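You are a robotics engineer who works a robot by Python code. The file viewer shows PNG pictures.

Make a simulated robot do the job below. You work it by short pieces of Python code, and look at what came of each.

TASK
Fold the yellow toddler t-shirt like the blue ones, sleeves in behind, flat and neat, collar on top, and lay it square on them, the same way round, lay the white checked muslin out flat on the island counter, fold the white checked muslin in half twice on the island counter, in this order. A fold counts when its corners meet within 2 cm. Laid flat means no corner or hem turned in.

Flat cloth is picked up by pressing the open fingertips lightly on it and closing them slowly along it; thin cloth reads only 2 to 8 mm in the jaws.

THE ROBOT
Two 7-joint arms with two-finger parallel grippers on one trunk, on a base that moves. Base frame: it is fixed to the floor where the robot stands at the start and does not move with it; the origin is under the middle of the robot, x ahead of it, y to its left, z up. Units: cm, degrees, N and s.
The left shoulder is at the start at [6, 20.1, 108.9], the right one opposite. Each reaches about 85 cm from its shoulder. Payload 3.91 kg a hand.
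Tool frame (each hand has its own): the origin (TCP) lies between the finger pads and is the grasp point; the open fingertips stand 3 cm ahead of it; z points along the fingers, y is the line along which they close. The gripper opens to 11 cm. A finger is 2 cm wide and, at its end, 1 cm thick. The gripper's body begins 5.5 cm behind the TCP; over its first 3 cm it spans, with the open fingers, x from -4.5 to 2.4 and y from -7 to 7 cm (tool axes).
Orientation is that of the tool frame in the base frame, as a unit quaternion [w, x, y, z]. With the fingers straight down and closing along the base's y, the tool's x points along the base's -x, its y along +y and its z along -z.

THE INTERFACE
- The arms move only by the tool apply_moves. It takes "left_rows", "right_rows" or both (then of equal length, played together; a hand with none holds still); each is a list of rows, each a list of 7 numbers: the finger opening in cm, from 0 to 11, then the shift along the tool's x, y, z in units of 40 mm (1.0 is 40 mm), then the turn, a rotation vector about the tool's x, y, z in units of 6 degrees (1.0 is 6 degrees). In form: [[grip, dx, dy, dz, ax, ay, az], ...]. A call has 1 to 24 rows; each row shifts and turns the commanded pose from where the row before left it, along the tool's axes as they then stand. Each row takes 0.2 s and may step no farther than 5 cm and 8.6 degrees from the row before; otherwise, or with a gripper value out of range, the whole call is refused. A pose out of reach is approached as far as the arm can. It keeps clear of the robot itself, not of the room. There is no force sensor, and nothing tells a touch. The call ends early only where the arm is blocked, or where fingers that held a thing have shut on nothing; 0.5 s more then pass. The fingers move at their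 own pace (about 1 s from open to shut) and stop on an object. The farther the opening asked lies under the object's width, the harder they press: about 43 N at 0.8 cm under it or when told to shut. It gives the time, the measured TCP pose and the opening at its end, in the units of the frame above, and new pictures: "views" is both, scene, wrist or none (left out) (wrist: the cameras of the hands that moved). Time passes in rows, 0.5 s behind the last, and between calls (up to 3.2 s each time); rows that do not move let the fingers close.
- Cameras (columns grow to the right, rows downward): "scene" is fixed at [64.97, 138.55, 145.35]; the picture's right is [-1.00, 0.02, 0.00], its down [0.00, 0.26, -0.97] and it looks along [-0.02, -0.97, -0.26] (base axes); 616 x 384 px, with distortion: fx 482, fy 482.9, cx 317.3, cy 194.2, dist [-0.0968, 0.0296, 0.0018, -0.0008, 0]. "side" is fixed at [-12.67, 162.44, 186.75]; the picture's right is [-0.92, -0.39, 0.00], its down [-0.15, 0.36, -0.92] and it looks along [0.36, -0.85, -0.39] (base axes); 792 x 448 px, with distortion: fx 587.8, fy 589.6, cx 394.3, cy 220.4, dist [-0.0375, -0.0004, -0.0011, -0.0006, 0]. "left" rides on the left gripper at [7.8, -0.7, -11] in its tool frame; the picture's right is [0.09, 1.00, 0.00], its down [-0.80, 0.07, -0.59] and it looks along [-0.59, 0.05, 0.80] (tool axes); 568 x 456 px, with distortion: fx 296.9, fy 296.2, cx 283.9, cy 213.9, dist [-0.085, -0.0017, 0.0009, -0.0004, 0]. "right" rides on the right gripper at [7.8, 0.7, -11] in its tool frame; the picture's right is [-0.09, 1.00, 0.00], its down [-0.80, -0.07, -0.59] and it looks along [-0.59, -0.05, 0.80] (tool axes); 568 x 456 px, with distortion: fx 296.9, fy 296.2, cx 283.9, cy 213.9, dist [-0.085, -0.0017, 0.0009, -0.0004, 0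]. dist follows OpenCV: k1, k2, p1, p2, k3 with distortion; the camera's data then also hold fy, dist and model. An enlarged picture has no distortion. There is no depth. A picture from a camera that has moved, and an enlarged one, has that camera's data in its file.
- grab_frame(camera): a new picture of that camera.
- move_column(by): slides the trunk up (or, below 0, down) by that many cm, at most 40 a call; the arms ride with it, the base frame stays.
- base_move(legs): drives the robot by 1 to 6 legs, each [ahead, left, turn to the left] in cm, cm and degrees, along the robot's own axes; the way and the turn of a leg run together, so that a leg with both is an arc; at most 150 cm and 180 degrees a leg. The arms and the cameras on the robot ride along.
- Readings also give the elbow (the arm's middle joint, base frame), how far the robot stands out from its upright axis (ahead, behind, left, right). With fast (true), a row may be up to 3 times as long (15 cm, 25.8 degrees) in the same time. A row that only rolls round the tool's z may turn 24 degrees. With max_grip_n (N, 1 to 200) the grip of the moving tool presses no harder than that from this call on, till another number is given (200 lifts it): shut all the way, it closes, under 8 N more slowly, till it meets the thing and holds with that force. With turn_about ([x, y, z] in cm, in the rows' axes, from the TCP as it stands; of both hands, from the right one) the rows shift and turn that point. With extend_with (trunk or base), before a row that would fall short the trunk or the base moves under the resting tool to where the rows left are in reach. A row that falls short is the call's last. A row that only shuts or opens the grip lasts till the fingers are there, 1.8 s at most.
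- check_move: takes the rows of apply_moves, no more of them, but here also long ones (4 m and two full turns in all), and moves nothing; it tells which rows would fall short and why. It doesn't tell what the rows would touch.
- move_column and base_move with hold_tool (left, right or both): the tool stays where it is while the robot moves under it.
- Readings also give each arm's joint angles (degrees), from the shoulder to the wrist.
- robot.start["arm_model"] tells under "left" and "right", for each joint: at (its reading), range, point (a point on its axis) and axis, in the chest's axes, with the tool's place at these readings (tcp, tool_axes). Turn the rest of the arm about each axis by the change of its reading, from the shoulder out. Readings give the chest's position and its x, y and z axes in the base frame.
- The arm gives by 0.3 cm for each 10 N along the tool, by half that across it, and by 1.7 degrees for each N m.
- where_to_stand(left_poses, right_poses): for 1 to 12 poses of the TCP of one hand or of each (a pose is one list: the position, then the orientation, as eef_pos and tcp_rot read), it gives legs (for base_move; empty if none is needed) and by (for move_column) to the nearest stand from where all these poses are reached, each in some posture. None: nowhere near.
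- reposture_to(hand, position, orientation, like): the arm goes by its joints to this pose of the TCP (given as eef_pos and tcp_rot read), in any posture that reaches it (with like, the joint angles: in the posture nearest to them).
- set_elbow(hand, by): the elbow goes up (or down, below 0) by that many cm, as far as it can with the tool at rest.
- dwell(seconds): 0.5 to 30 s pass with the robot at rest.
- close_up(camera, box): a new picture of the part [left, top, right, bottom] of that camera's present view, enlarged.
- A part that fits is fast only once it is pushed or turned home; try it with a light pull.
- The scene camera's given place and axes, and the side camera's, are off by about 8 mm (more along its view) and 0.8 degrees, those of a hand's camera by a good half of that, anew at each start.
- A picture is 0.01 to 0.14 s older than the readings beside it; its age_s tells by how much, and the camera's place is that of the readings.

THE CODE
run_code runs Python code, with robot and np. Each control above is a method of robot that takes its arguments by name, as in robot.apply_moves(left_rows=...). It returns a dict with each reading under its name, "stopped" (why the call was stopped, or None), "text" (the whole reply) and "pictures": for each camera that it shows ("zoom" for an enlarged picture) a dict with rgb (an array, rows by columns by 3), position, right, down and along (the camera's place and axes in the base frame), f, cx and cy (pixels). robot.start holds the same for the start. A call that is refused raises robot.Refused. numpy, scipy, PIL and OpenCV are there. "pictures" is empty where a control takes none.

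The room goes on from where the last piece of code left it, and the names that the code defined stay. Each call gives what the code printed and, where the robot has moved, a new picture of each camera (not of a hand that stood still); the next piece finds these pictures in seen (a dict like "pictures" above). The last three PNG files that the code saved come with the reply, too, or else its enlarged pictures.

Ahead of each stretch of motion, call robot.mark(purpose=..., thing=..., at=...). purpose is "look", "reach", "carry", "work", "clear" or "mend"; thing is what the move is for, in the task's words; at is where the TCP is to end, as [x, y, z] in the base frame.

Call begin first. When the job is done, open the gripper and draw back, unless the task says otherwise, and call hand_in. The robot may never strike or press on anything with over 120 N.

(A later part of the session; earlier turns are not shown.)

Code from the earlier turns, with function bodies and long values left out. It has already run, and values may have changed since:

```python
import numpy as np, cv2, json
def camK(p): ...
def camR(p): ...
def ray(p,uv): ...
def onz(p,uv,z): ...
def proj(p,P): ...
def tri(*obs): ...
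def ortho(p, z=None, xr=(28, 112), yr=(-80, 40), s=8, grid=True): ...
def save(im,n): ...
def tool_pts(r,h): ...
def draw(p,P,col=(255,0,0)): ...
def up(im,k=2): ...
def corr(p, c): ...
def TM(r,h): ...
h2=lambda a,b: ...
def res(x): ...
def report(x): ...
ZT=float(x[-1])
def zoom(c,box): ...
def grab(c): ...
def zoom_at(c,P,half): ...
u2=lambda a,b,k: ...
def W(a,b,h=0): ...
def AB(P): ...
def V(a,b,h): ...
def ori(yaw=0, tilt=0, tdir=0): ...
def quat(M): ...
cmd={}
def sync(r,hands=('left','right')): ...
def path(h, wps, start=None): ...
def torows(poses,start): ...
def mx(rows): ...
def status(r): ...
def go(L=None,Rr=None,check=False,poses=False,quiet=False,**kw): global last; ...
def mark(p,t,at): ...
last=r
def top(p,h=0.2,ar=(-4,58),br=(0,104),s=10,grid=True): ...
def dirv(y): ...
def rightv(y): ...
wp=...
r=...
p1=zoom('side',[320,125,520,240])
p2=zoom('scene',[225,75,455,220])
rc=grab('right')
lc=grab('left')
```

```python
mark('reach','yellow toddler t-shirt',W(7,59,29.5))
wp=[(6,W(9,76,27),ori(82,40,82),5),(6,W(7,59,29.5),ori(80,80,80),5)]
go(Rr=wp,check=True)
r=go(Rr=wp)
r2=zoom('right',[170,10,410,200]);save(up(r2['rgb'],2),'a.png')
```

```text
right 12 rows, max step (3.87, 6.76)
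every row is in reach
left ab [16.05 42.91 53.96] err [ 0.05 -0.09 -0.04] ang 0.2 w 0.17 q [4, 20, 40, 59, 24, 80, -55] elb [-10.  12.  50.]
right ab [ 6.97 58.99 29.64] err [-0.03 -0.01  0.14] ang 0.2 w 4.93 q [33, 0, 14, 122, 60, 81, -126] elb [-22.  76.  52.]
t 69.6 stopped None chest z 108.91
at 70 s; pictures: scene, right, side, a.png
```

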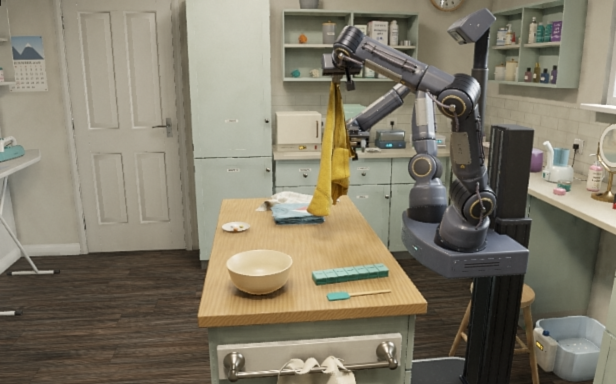

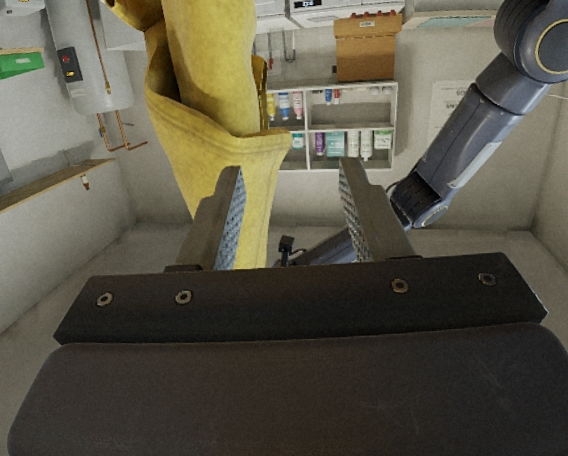

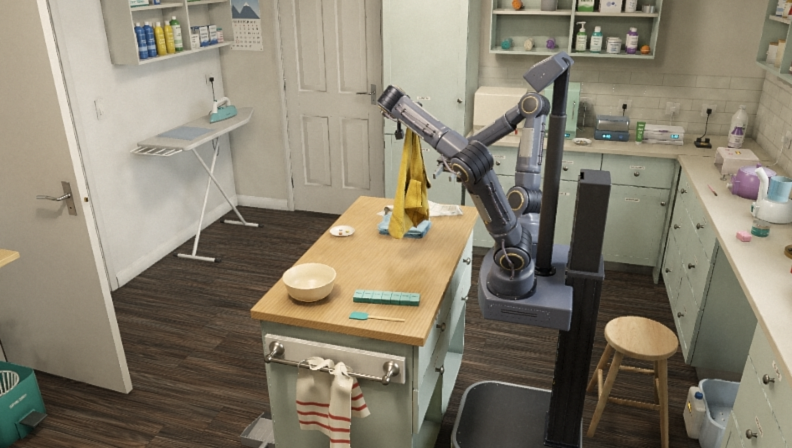

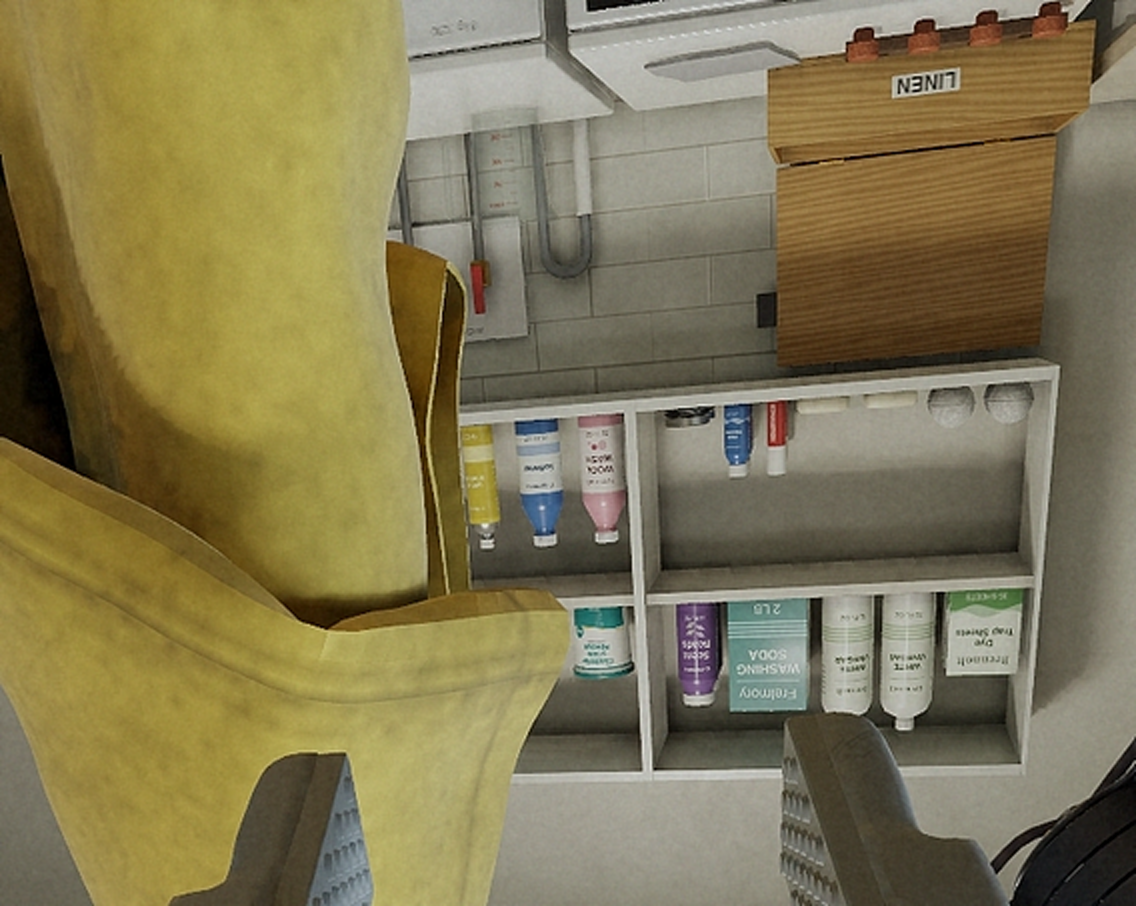

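```python
X,e=tri((p1,u2(701,390,1.6)),(p2,u2(694,434,2)),(r2,u2(566,608,2)));print(AB(X),e)
def epi(pa,uv,ds):
    o,v=ray(pa,uv);return np.array([o+v*d for d in ds])
for uv in [(450,594),(330,632),(0,440),(490,900)]:
    Pp=epi(r2,u2(*uv,2),np.arange(18,30,1.5))
    print(uv);print(np.c_[np.array([AB(q) for q in Pp]),(proj(p1,Pp)*1.6).round(),(proj(p2,Pp)*2).round()])
q1=zoom_at('side',W(10,47,30),8);q2=zoom_at('scene',W(10,47,30),8)
save(q1['rgb'],'a.png');save(q2['rgb'],'b.png');save(up(grab('right')['rgb'][::-1,::-1].copy(),2),'c.png')
```

```text
[ 9.15 46.16 28.65] [0.03, 0.05, 0.04]
(450, 594)
[[  9.33  53.48  26.95 727.   375.   666.   439.  ]
 [  9.73  52.06  27.21 714.   379.   664.   439.  ]
 [ 10.13  50.63  27.47 702.   382.   663.   440.  ]
 [ 10.53  49.21  27.72 689.   385.   661.   440.  ]
 [ 10.93  47.79  27.98 676.   389.   659.   440.  ]
 [ 11.33  46.36  28.24 663.   393.   657.   440.  ]
 [ 11.73  44.94  28.49 650.   396.   655.   440.  ]
 [ 12.13  43.52  28.75 636.   400.   653.   441.  ]]
(330, 632)
[[ 10.86  54.04  27.26 703.   364.   641.   433.  ]
 [ 11.39  52.67  27.54 688.   367.   637.   433.  ]
 [ 11.91  51.29  27.82 674.   369.   633.   433.  ]
 [ 12.44  49.92  28.1  659.   372.   629.   432.  ]
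 [ 12.97  48.54  28.38 644.   374.   624.   432.  ]
 [ 13.5   47.16  28.66 629.   377.   620.   432.  ]
 [ 14.02  45.79  28.95 613.   379.   616.   431.  ]
 [ 14.55  44.41  29.23 598.   382.   611.   431.  ]]
(0, 440)
[[ 14.12  55.33  24.55 652.   396.   587.   472.  ]
 [ 14.92  54.06  24.61 634.   401.   578.   475.  ]
 [ 15.72  52.79  24.66 615.   407.   569.   478.  ]
 [ 16.52  51.53  24.72 596.   412.   560.   482.  ]
 [ 17.31  50.26  24.77 576.   417.   550.   485.  ]
 [ 18.11  48.99  24.83 557.   423.   541.   489.  ]
 [ 18.91  47.72  24.89 537.   428.   531.   492.  ]
 [ 19.71  46.45  24.94 517.   434.   521.   496.  ]]
(490, 900)
[[  8.96  54.57  30.87 739.   304.   670.   376.  ]
 [  9.32  53.24  31.46 728.   301.   668.   370.  ]
 [  9.69  51.91  32.04 716.   298.   667.   364.  ]
 [ 10.06  50.57  32.62 704.   295.   666.   358.  ]
 [ 10.43  49.24  33.21 692.   292.   664.   352.  ]
 [ 10.8   47.91  33.79 680.   289.   663.   346.  ]
 [ 11.17  46.58  34.37 668.   286.   661.   340.  ]
 [ 11.53  45.25  34.96 656.   282.   660.   333.  ]]
at 70 s; pictures: a.png, b.png, c.png
```

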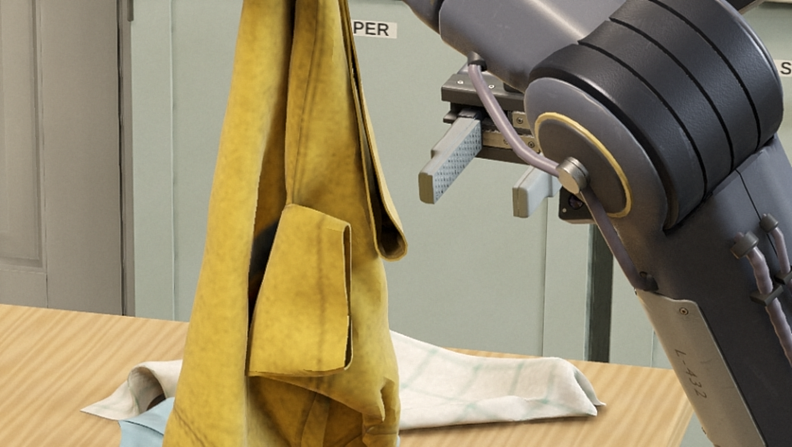

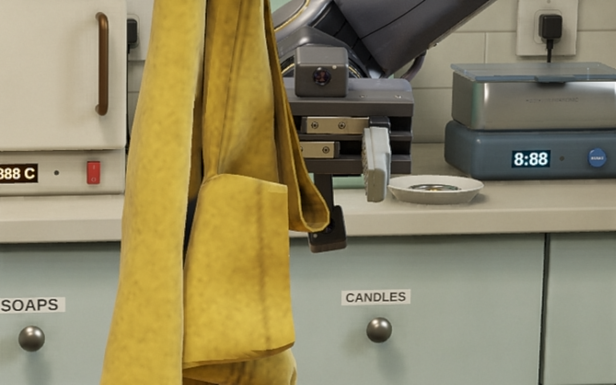

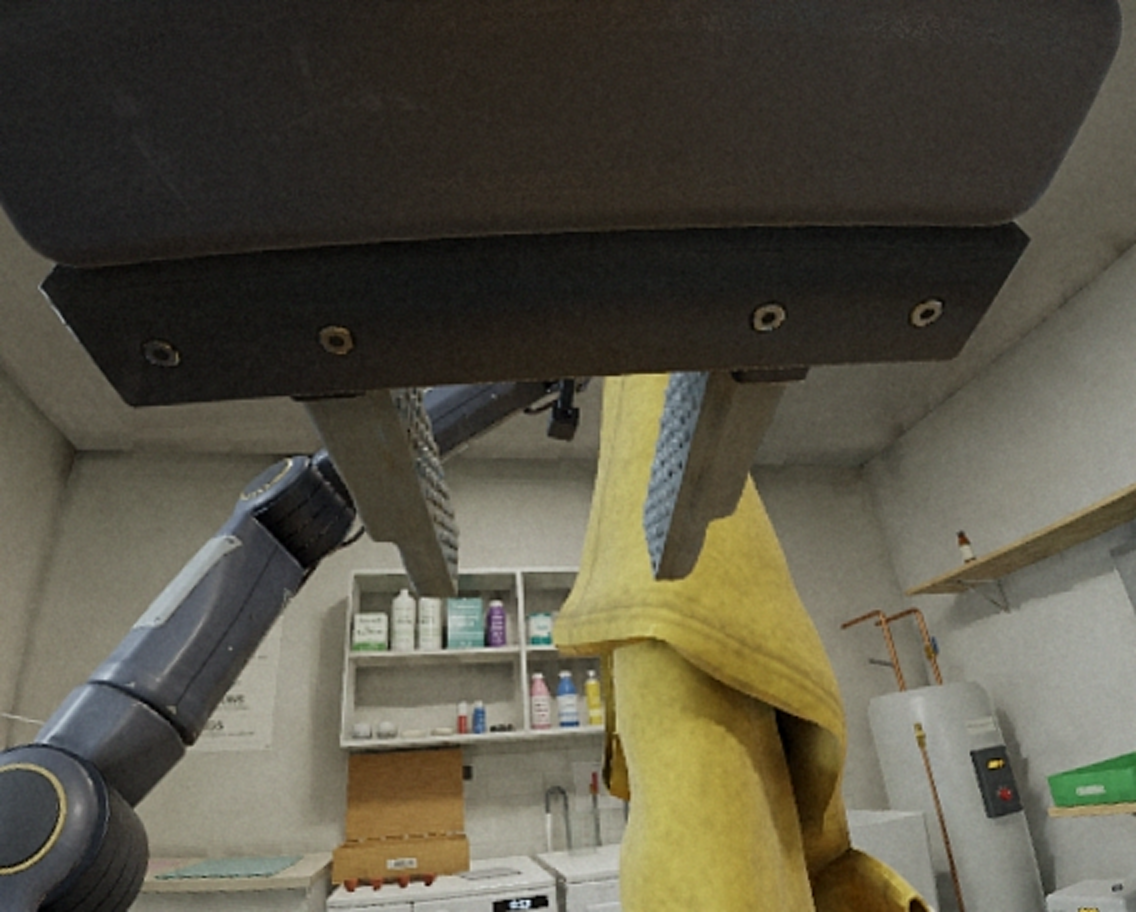

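```python
mark('reach','yellow toddler t-shirt',W(15,60,30.5))
L=[(12,W(23,42,54),ori(-3,65,-5),0)];Rw=[(12,W(14.5,60,31),ori(48,80,48),4.5)]
go(L=L,Rr=Rw,check=True)
r=go(L=L,Rr=Rw)
r=robot.dwell(seconds=1.0)
r2=zoom('right',[150,0,430,220]);save(up(r2['rgb'][::-1,::-1].copy(),2),'a.png')
q1=zoom_at('side',W(22,47,32),20);q2=zoom_at('scene',W(22,47,32),20)
save(q1['rgb'],'b.png');save(q2['rgb'],'c.png')
```

```text
left 12 rows, max step (0.88, 7.08)
right 12 rows, max step (0.96, 2.67)
every row is in reach
left ab [23.03 41.97 53.97] err [ 0.03 -0.03 -0.03] ang 0.1 w 0.17 q [-32, 15, 22, 73, -65, 63, 52] elb [-14.  17.  52.]
right ab [14.4  59.98 31.11] err [-0.1  -0.02  0.11] ang 0.1 w 4.62 q [36, -7, 22, 128, 85, 52, -126] elb [-25.  74.  52.]
t 73.2 stopped None chest z 108.85
at 75 s; pictures: scene, right, left, side, a.png, b.png, c.png
```

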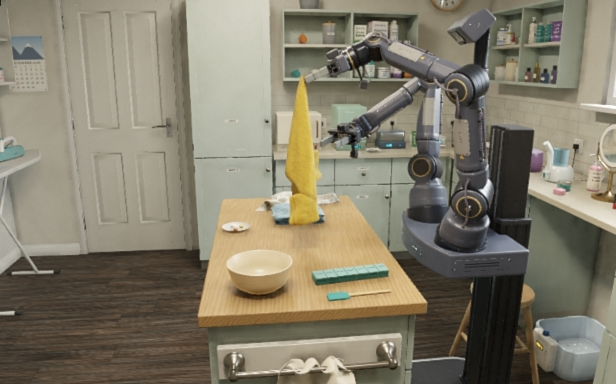

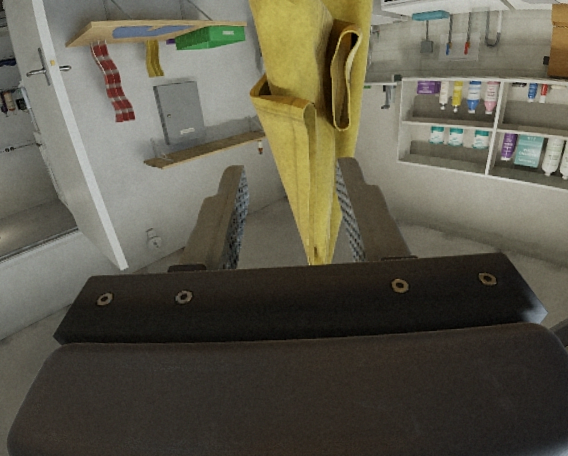

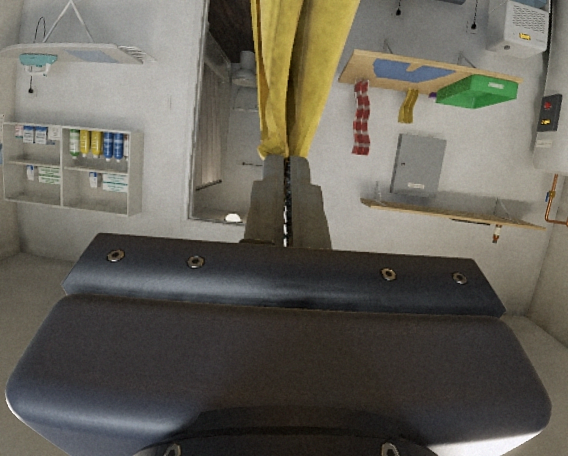

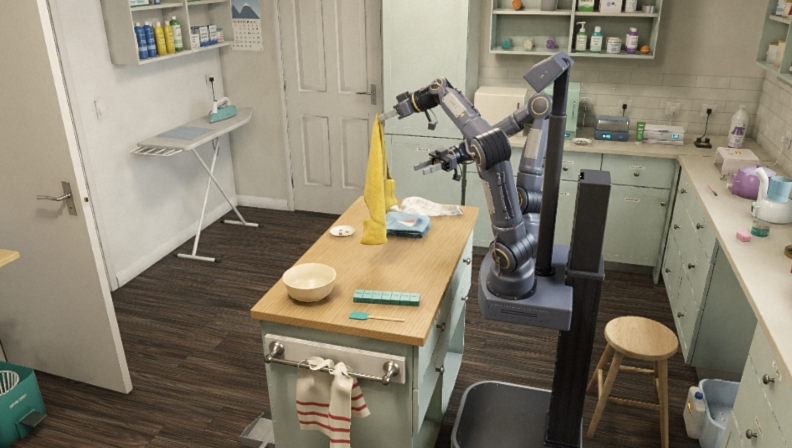

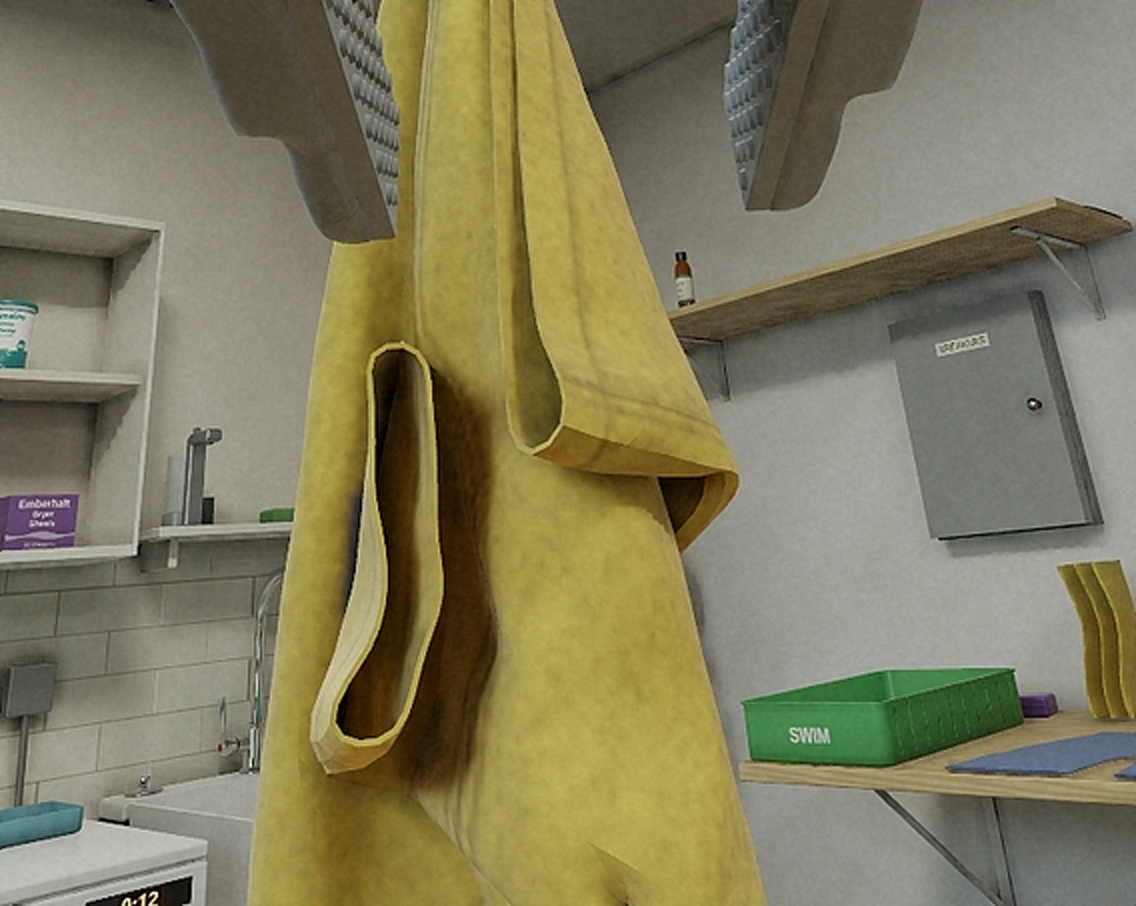

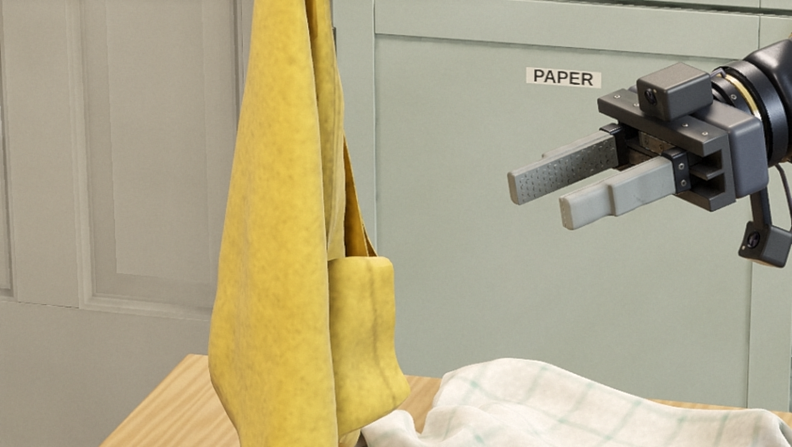

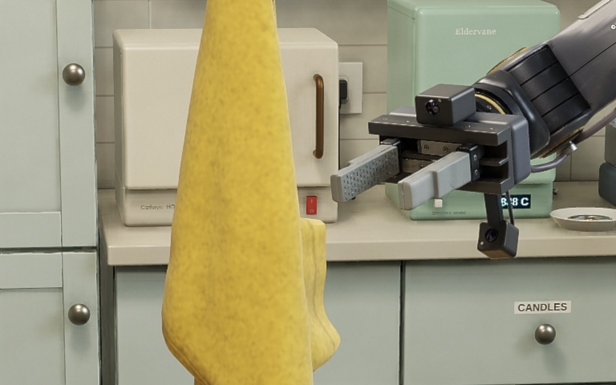

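```python
fl=lambda x,y,k=2:u2(568*k-1-x,453*k-1-y,k)
X,e=tri((q1,(378,258)),(r2,fl(563,422)));print(AB(X),e)
for n,uv,h in [('outer',(563,425),28.65),('bottom',(535,453),28.0),('inner',(508,420),28.8),('seamkink',(738,478),28.2),('cuff top',(400,343),31.1)]:
    print(n,AB(onz(r2,fl(*uv),ZT+h)))
X,e=tri((q1,(388,260)),(q2,(322,222)),(r2,fl(400,343)));print('cuff',AB(X),e)
Pp=epi(r2,fl(563,425),np.arange(20,32,1.));print(np.c_[np.array([AB(q) for q in Pp]),proj(q1,Pp).round()])
```

```text
[23.9  49.17 28.75] [0.34, 0.34]
outer [25.44 47.28 28.65]
bottom [24.44 47.34 28.  ]
inner [24.05 46.89 28.8 ]
seamkink [42.39 38.38 28.2 ]
cuff top [22.96 43.99 31.1 ]
cuff [21.86 45.18 30.67] [0.27, 0.42, 0.28]
[[ 19.58  53.8   27.63 470.   263.  ]
 [ 20.25  53.06  27.75 456.   264.  ]
 [ 20.91  52.32  27.86 442.   265.  ]
 [ 21.58  51.59  27.98 428.   266.  ]
 [ 22.24  50.85  28.09 413.   268.  ]
 [ 22.9   50.11  28.21 399.   269.  ]
 [ 23.57  49.37  28.32 385.   270.  ]
 [ 24.23  48.63  28.44 370.   271.  ]
 [ 24.9   47.89  28.55 356.   273.  ]
 [ 25.56  47.15  28.67 341.   274.  ]
 [ 26.22  46.41  28.79 327.   275.  ]
 [ 26.89  45.67  28.9  312.   276.  ]]
at 75 s; pictures: none, as the robot has not moved
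```

```python
Mg=ori(36,82,36);zg=Mg[:,2];U=W(23.35,48.7,29.55)
mark('reach','yellow toddler t-shirt',U-0.6*zg)
r=go(Rr=[(6,U-4.5*zg,Mg,3.4)])
r2=zoom('right',[190,60,390,220]);save(up(r2['rgb'][::-1,::-1].copy(),1.6),'a.png')
q1=zoom_at('side',W(22,47,30),10);save(q1['rgb'],'b.png')
```

```text
left ab [23.   41.94 53.97] err [ 0.   -0.06 -0.03] ang 0.2 w 0.17 q [-32, 15, 22, 73, -65, 63, 51] elb [-14.  17.  52.]
right ab [19.65 51.33 30.27] err [-0.09  0.01  0.09] ang 0.3 w 3.43 q [6, 6, 20, 129, 144, 28, -173] elb [-18.  76.  52.]
t 76.8 stopped None chest z 108.82
at 78 s; pictures: scene, right, side, a.png, b.png
```

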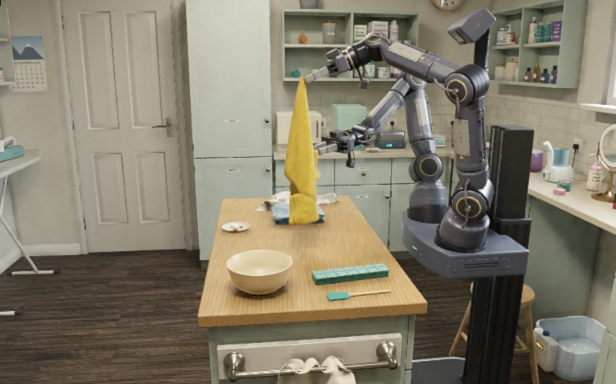

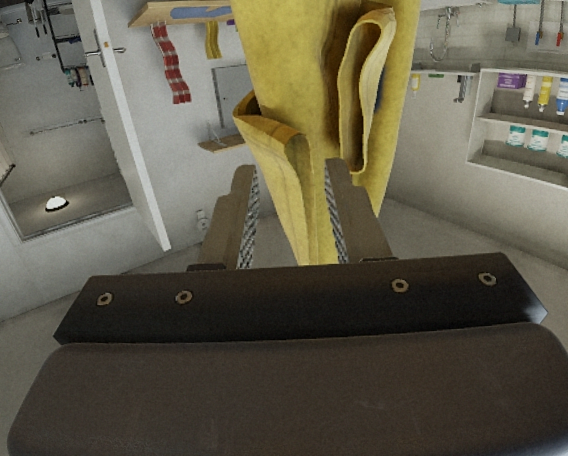

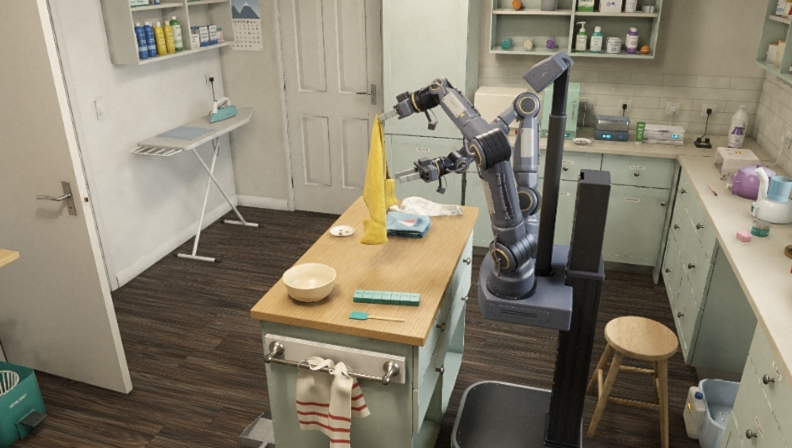

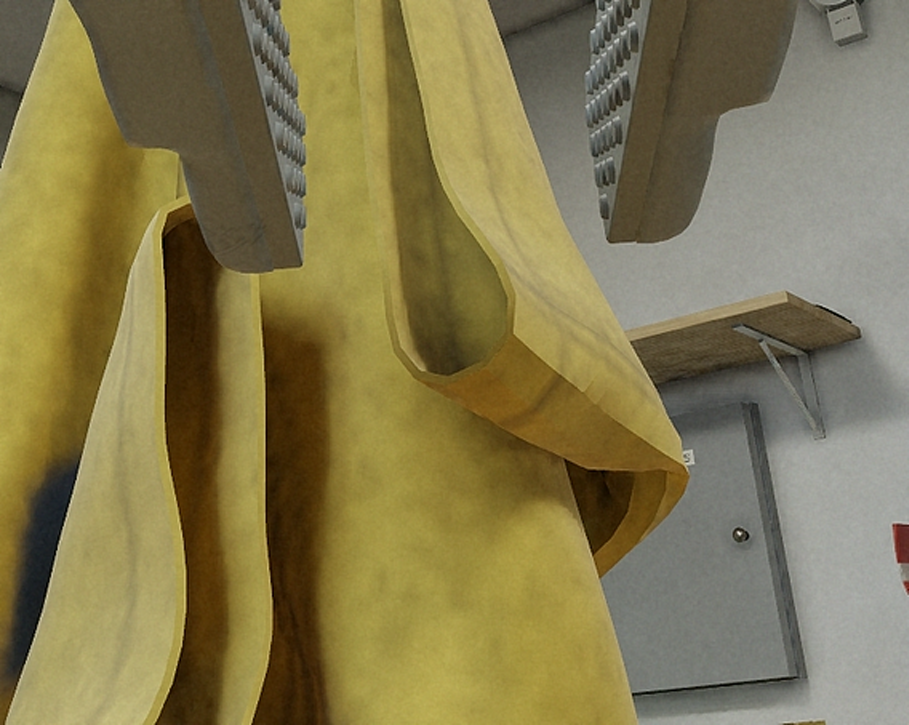

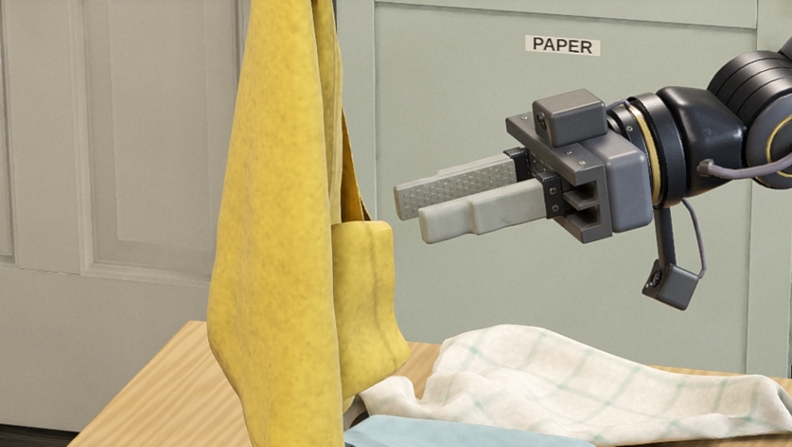

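```python
def fl(x,y,k=2): return (567-((x+.5)/k-.5),452-((y+.5)/k-.5))
X,e=tri((q1,(368,220)),(r2,fl(505,275,1.6)));print(AB(X),e)
p,M=TM(last,'right');print('tool',M.T@(X-p))
d=np.linalg.norm(X-r2['position'])
for uv in [(513,325),(440,377),(390,310)]:
    o,v=ray(r2,fl(*uv,1.6));Y=o+v*d;print(AB(Y),(M.T@(Y-p)).round(2))
Mg=ori(41,76,41);zg=Mg[:,2]
go(Rr=[(5,W(23.6,48.4,29.6)-0.5*zg,Mg,3.4)],check=True)
```

```text
[24.43 48.76 29.42] [0.1, 0.1]
tool [ 0.0918135  -0.70769759  5.4372635 ]
[24.62 48.66 28.69] [ 0.79 -0.74  5.75]
[24.16 47.73 28.12] [1.33 0.29 6.  ]
[23.61 47.38 29.01] [0.48 0.9  5.64]
right 5 rows, max step (1.3, 1.56)
every row is in reach
at 78 s; pictures: scene, side
```

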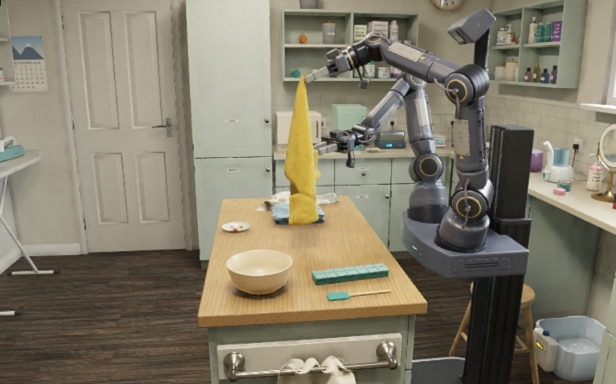

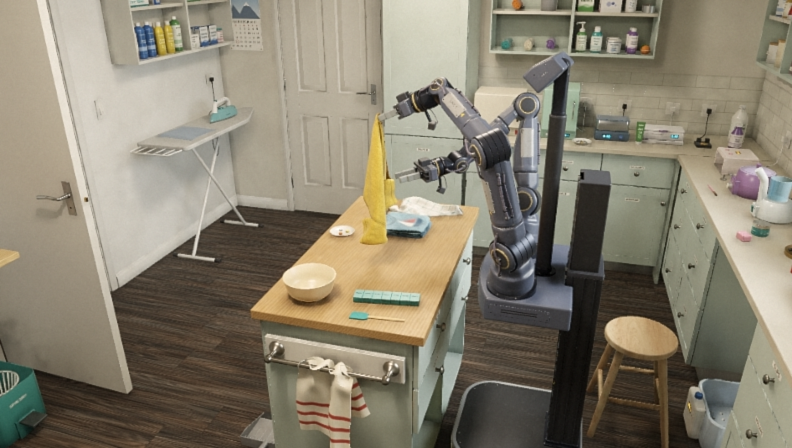

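```python
Mg=ori(39,77,39);zg=Mg[:,2];T=W(26.25,47.0,29.15)-3*zg
mark('reach','yellow toddler t-shirt',T)
r=go(Rr=[(6,T,Mg,3.4),(5,None,None,0),(2,None,None,0)])
r2=zoom('right',[190,80,390,240]);save(up(r2['rgb'][::-1,::-1].copy(),1.6),'a.png')
```

```text
left ab [23.03 41.94 53.95] err [ 0.03 -0.06 -0.05] ang 0.2 w 0.17 q [-32, 15, 22, 73, -65, 63, 51] elb [-14.  17.  52.]
right ab [23.89 48.85 29.93] err [-0.09  0.01  0.11] ang 0.5 w 0.27 q [-4, 13, 13, 118, 135, 20, -165] elb [-14.  75.  51.]
t 82.2 stopped None chest z 108.82
at 82 s; pictures: scene, right, side, a.png
```

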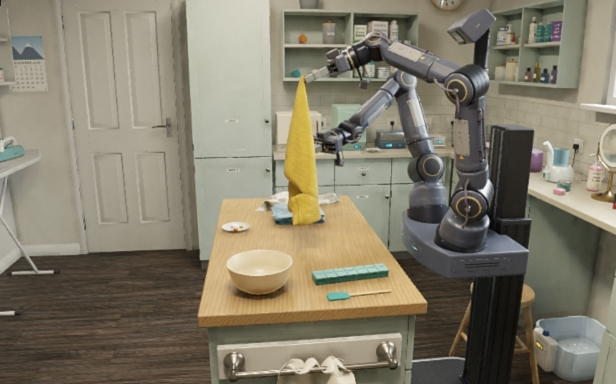

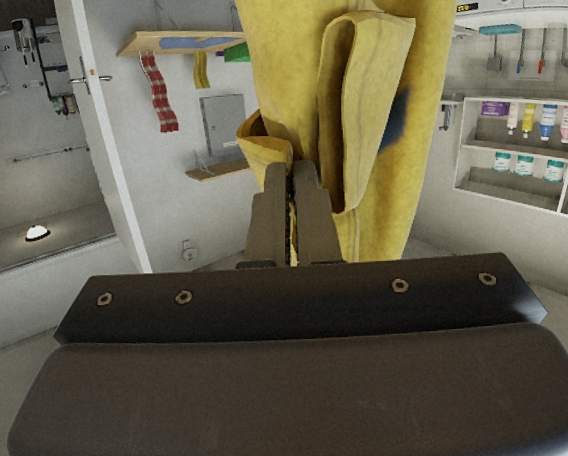

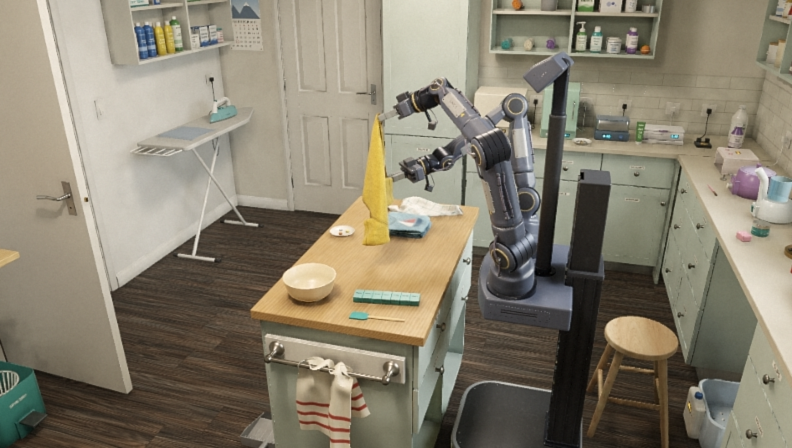

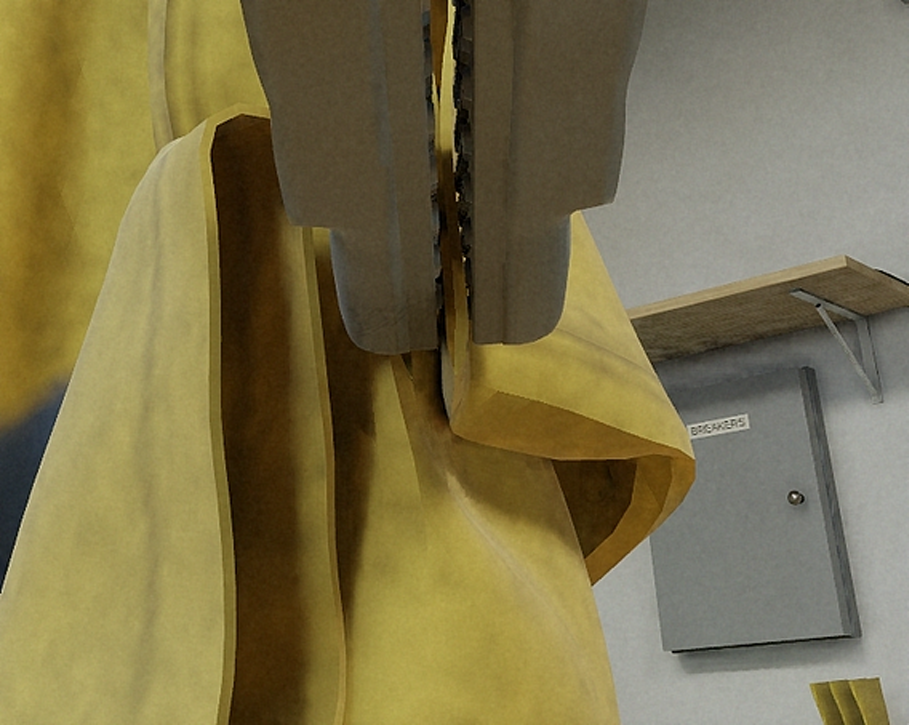

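```python
def tpath(h,wps,d=3.):
    # waypoints for the fingertip point
    p,M,g=cmd[h];ps=path(h,wps,start=[p+d*M[:,2],M,g]);return [[q-d*N[:,2],N,g] for q,N,g in ps]
def tips(ps,d=3.): return np.array([q+d*N[:,2] for q,N,g in ps])
def tip(h): p,M=TM(last,h);return AB(p+3*M[:,2])
print(tip('left'),tip('right'))
L=tpath('left',[(9,W(18,35,50),ori(-45,35,-30),0),(9,W(10,32.5,46),ori(-90,0),0)])
Rw=tpath('right',[(9,W(18,52.5,36),ori(62,42,55),0),(9,W(10,56.0,46),ori(90,0),0)])
print(np.linalg.norm(tips(L,2)-tips(Rw,2),axis=1).round(1))
go(L=L,Rr=Rw,poses=True,check=True)
mark('work','yellow toddler t-shirt',Rw[-1][0])
r=go(L=L,Rr=Rw,poses=True)
q1=zoom_at('side',W(10,44,27),42);q2=zoom_at('scene',W(10,44,27),40)
save(up(q1['rgb'],1.5),'a.png');save(up(q2['rgb'],1.5),'b.png')
```

```text
[25.74 42.18 52.67] [26.18 47.03 29.26]
[24.3 24.  23.6 23.3 23.  23.  23.  23.1 23.1 23.  22.8 22.6 22.7 22.8
 23.1 23.3 23.5 23.5]
left 18 rows, max step (1.54, 6.27)
right 18 rows, max step (1.93, 5.57)
left hand would fall short: row 17, 18 (row 17: joint 6 at its end (1 is at the shoulder); short by 0.4 cm and 6.0 degrees; the last pose is in reach with the trunk moved by 5.0 cm; with extend_with the robot looks for a place from which the rows are in reach)
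right hand would fall short: row 17, 18 (row 17: joint 6 at its end (1 is at the shoulder); short by 0.6 cm and 4.0 degrees; the last pose is in reach with the trunk moved by 5.0 cm; with extend_with the robot looks for a place from which the rows are in reach)
time_s: 88.2
left_eef_pos: [49.92, -1.32, 138.12]
left_tcp_rot: [0.063, 0.603, 0.795, -0.005]
left_gripper_width: 0.17
left_joint angles: [-53.2, 16.0, -24.7, 52.4, -9.4, 115.4, -56.3]
left_elbow: [22.4, 7.9, 141.9]
left hand out of reach, approached as far as the arm can: row 17 (row 17: joint 6 at its end (1 is at the shoulder); short by 0.4 cm and 6.0 degrees)
right_eef_pos: [52.62, -24.91, 137.13]
right_tcp_rot: [-0.061, 0.715, -0.696, -0.031]
right_gripper_width: 0.24
right_joint angles: [-32.2, 14.9, 5.7, 54.5, -15.0, 115.3, -53.9]
right_elbow: [29.9, -42.9, 141.1]
right hand out of reach, approached as far as the arm can: row 17 (row 17: joint 6 at its end (1 is at the shoulder); short by 0.6 cm and 4.0 degrees)
left joints allow a turn about the tool's z of: [110.0, -240.0]
right joints allow a turn about the tool's z of: [230.0, -120.0]
trunk travel left (down, up): [-53.3, 5.7]
robot x, y, heading: [13.79, -17.78, 6.4]
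stands out: [44.0, 29.0, 32.0, 35.0]
chest position: [13.74, -17.52, 108.83]
chest axes: [[0.9938, 0.1112, -0.0014], [-0.1112, 0.9938, 0.0001], [0.0014, 0.0001, 1.0]]
left ab [10.31 32.35 49.34] err [ 0.31 -0.15  0.34] ang 11.6 w 0.17 q [-53, 16, -25, 52, -9, 115, -56] elb [-16.  20.  53.]
right ab [10.31 56.1  48.35] err [ 0.31  0.1  -0.65] ang 9.3 w 0.24 q [-32, 15, 6, 54, -15, 115, -54] elb [-14.  71.  52.]
t 88.2 stopped None chest z 108.83
at 89 s; pictures: scene, right, left, side, a.png, b.png
```

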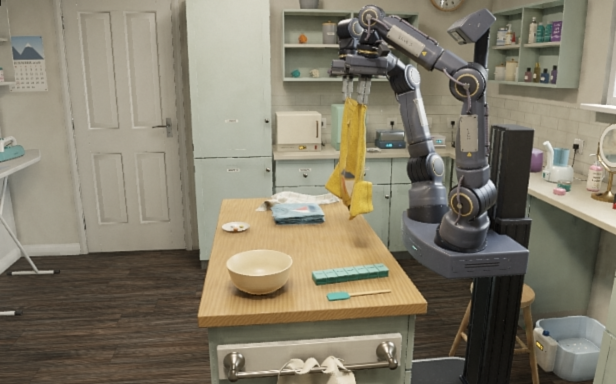

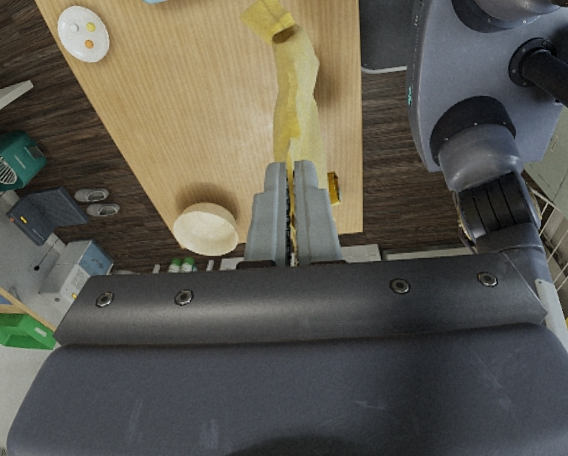

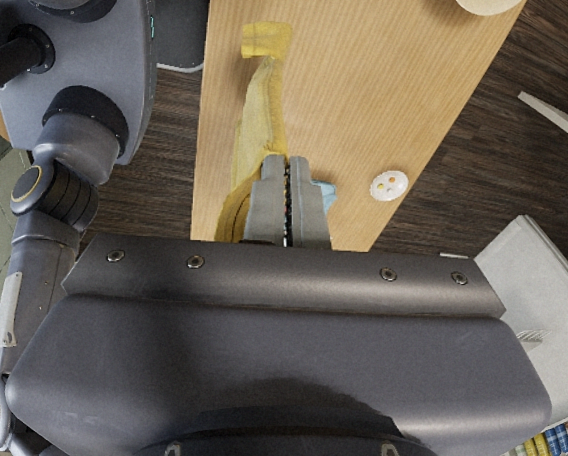

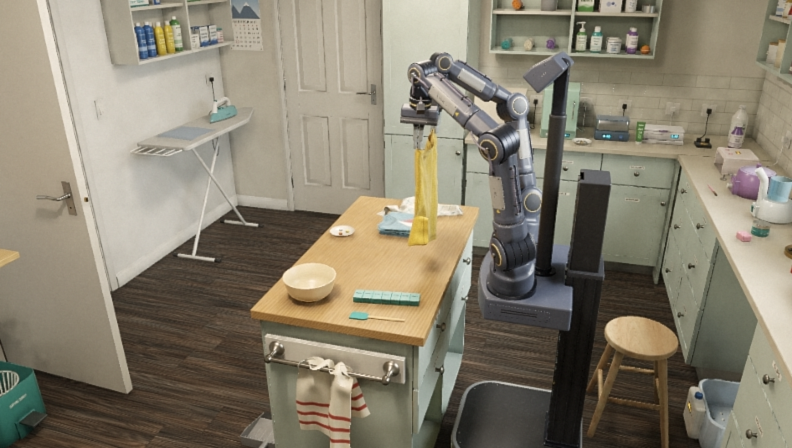

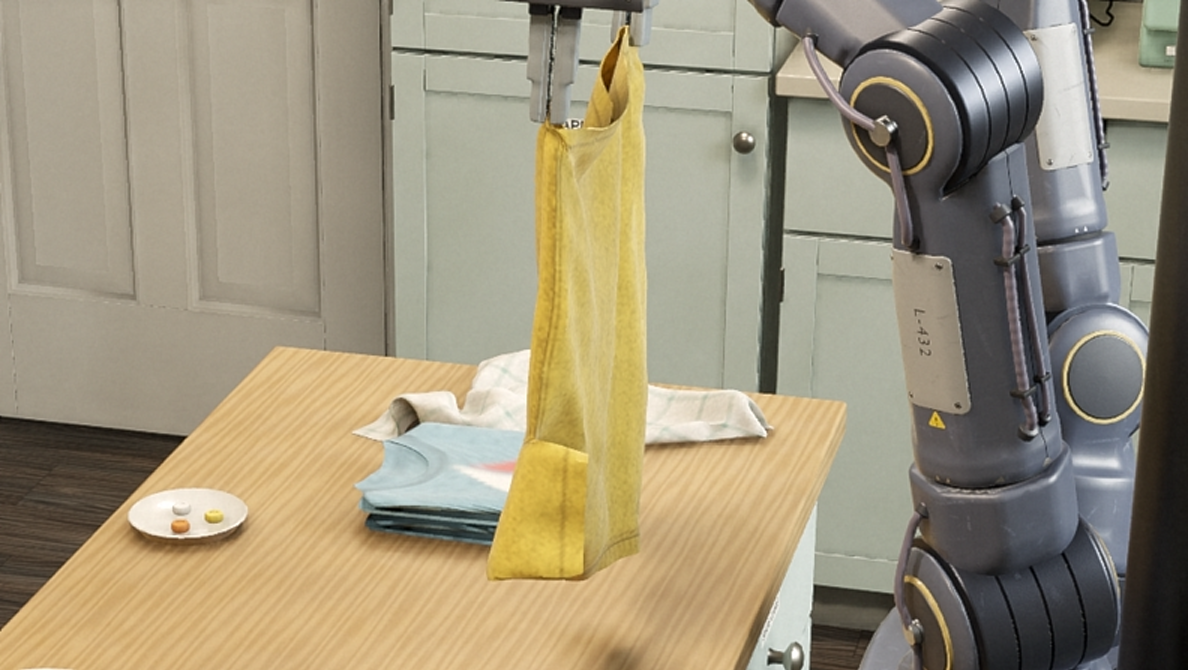

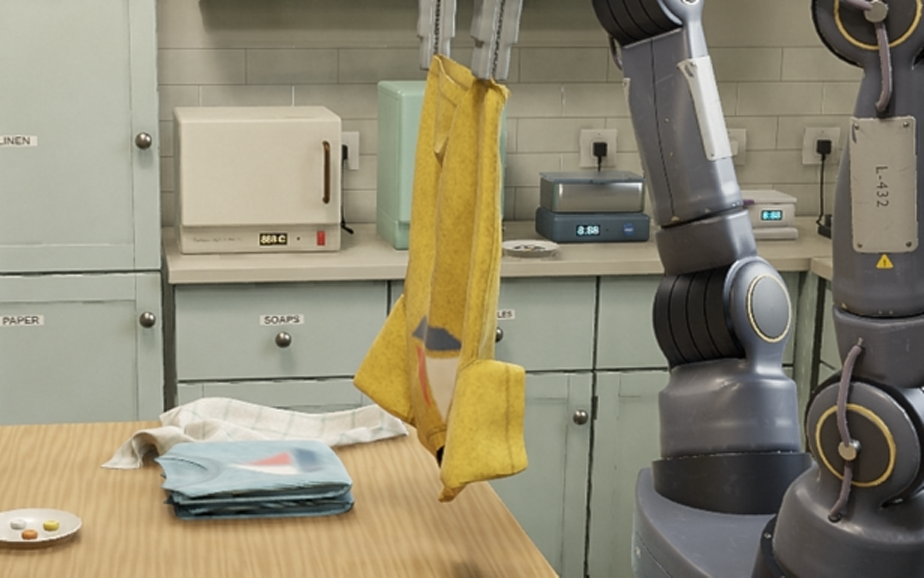

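```python
sync(last)
print(tip('left'),tip('right'))
q3=zoom_at('side',W(10,44,44),8);q4=zoom_at('scene',W(10,44,44),8)
save(np.vstack([q3['rgb'],cv2.resize(q4['rgb'],(792,494))]),'a.png')
l3=zoom('left',[170,10,410,240]);r3=zoom('right',[170,0,410,240]);save(np.hstack([l3['rgb'],r3['rgb']]),'b.png')
for n,a,b in [('L pit',(524,441),(462,368)),('L cuff top',(588,454),(524,368)),('L cuff bot',(584,578),(527,467)),('L sh',(488,578),(442,484))]:
    X,e=tri((q1,u2(*a,1.5)),(q2,u2(*b,1.5)));print(n,AB(X),e)
```

```text
[10.56 32.63 46.37] [10.48 55.72 45.38]
L pit [12.16 32.81 23.19] [0.26, 0.26]
L cuff top [ 7.32 31.35 23.4 ] [0.25, 0.25]
L cuff bot [ 7.13 29.59 15.27] [0.0, 0.0]
L sh [14.06 30.29 13.95] [0.09, 0.09]
at 90 s; pictures: a.png, b.png
```

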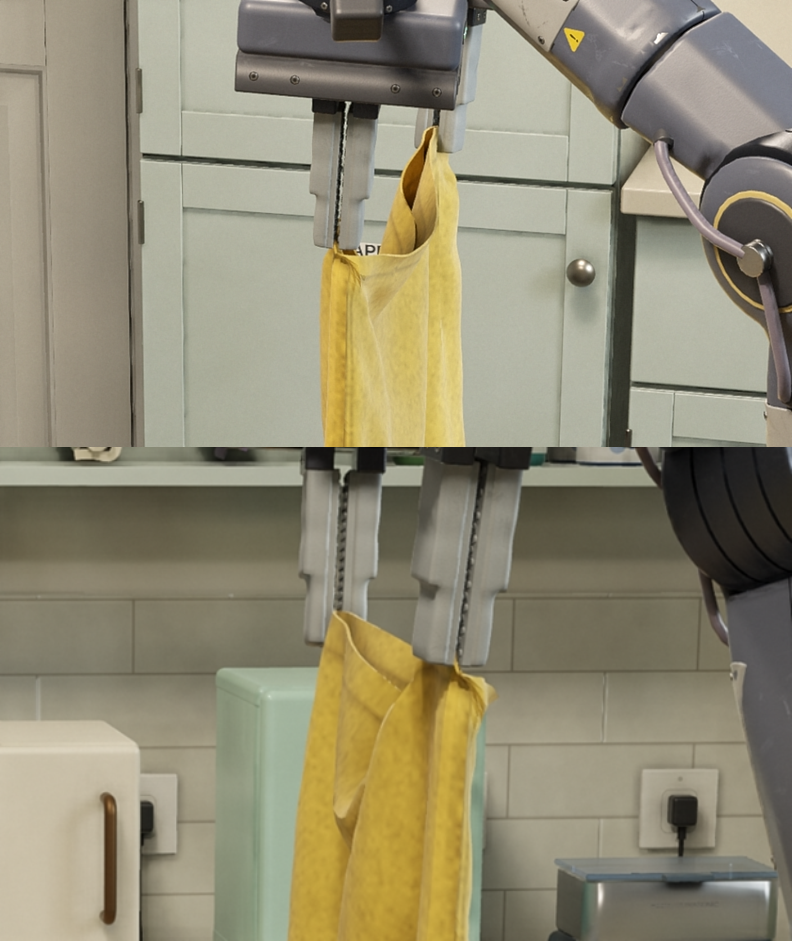

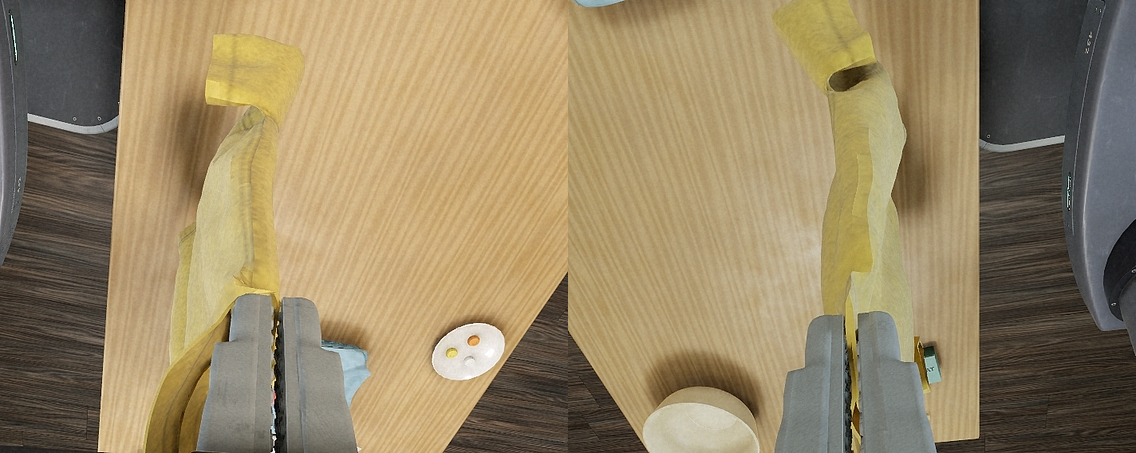

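```python
L=tpath('left',[(7,W(6,31.6,42.5),ori(-90,14,-30),0)])
Rw=tpath('right',[(7,W(6,57.0,41.5),ori(90,12,50),0)])
def ok(L=None,Rr=None,poses=True):
    r=go(L=L,Rr=Rr,poses=poses,check=True);return 'short' not in r['text']
if ok(L,Rw):
    mark('work','yellow toddler t-shirt',Rw[-1][0])
    r=go(L=L,Rr=Rw,poses=True)
    q1=zoom_at('side',W(6,44,23),40);q2=zoom_at('scene',W(6,44,23),38)
    save(up(q1['rgb'],1.5),'a.png');save(up(q2['rgb'],1.5),'b.png')
```

```text
left 7 rows, max step (1.34, 1.71)
right 7 rows, max step (1.32, 1.03)
every row is in reach
left ab [ 5.47 31.26 45.32] err [ 0.1   0.03 -0.09] ang 0.2 w 0.17 q [-61, -1, -20, 78, -18, 102, -54] elb [-22.  12.  52.]
right ab [ 5.6  57.43 44.43] err [ 0.   -0.05 -0.  ] ang 0.3 w 0.24 q [-31, 1, 6, 77, -14, 102, -56] elb [-21.  76.  52.]
t 92.5 stopped None chest z 108.83
at 93 s; pictures: scene, right, left, side, a.png, b.png
```

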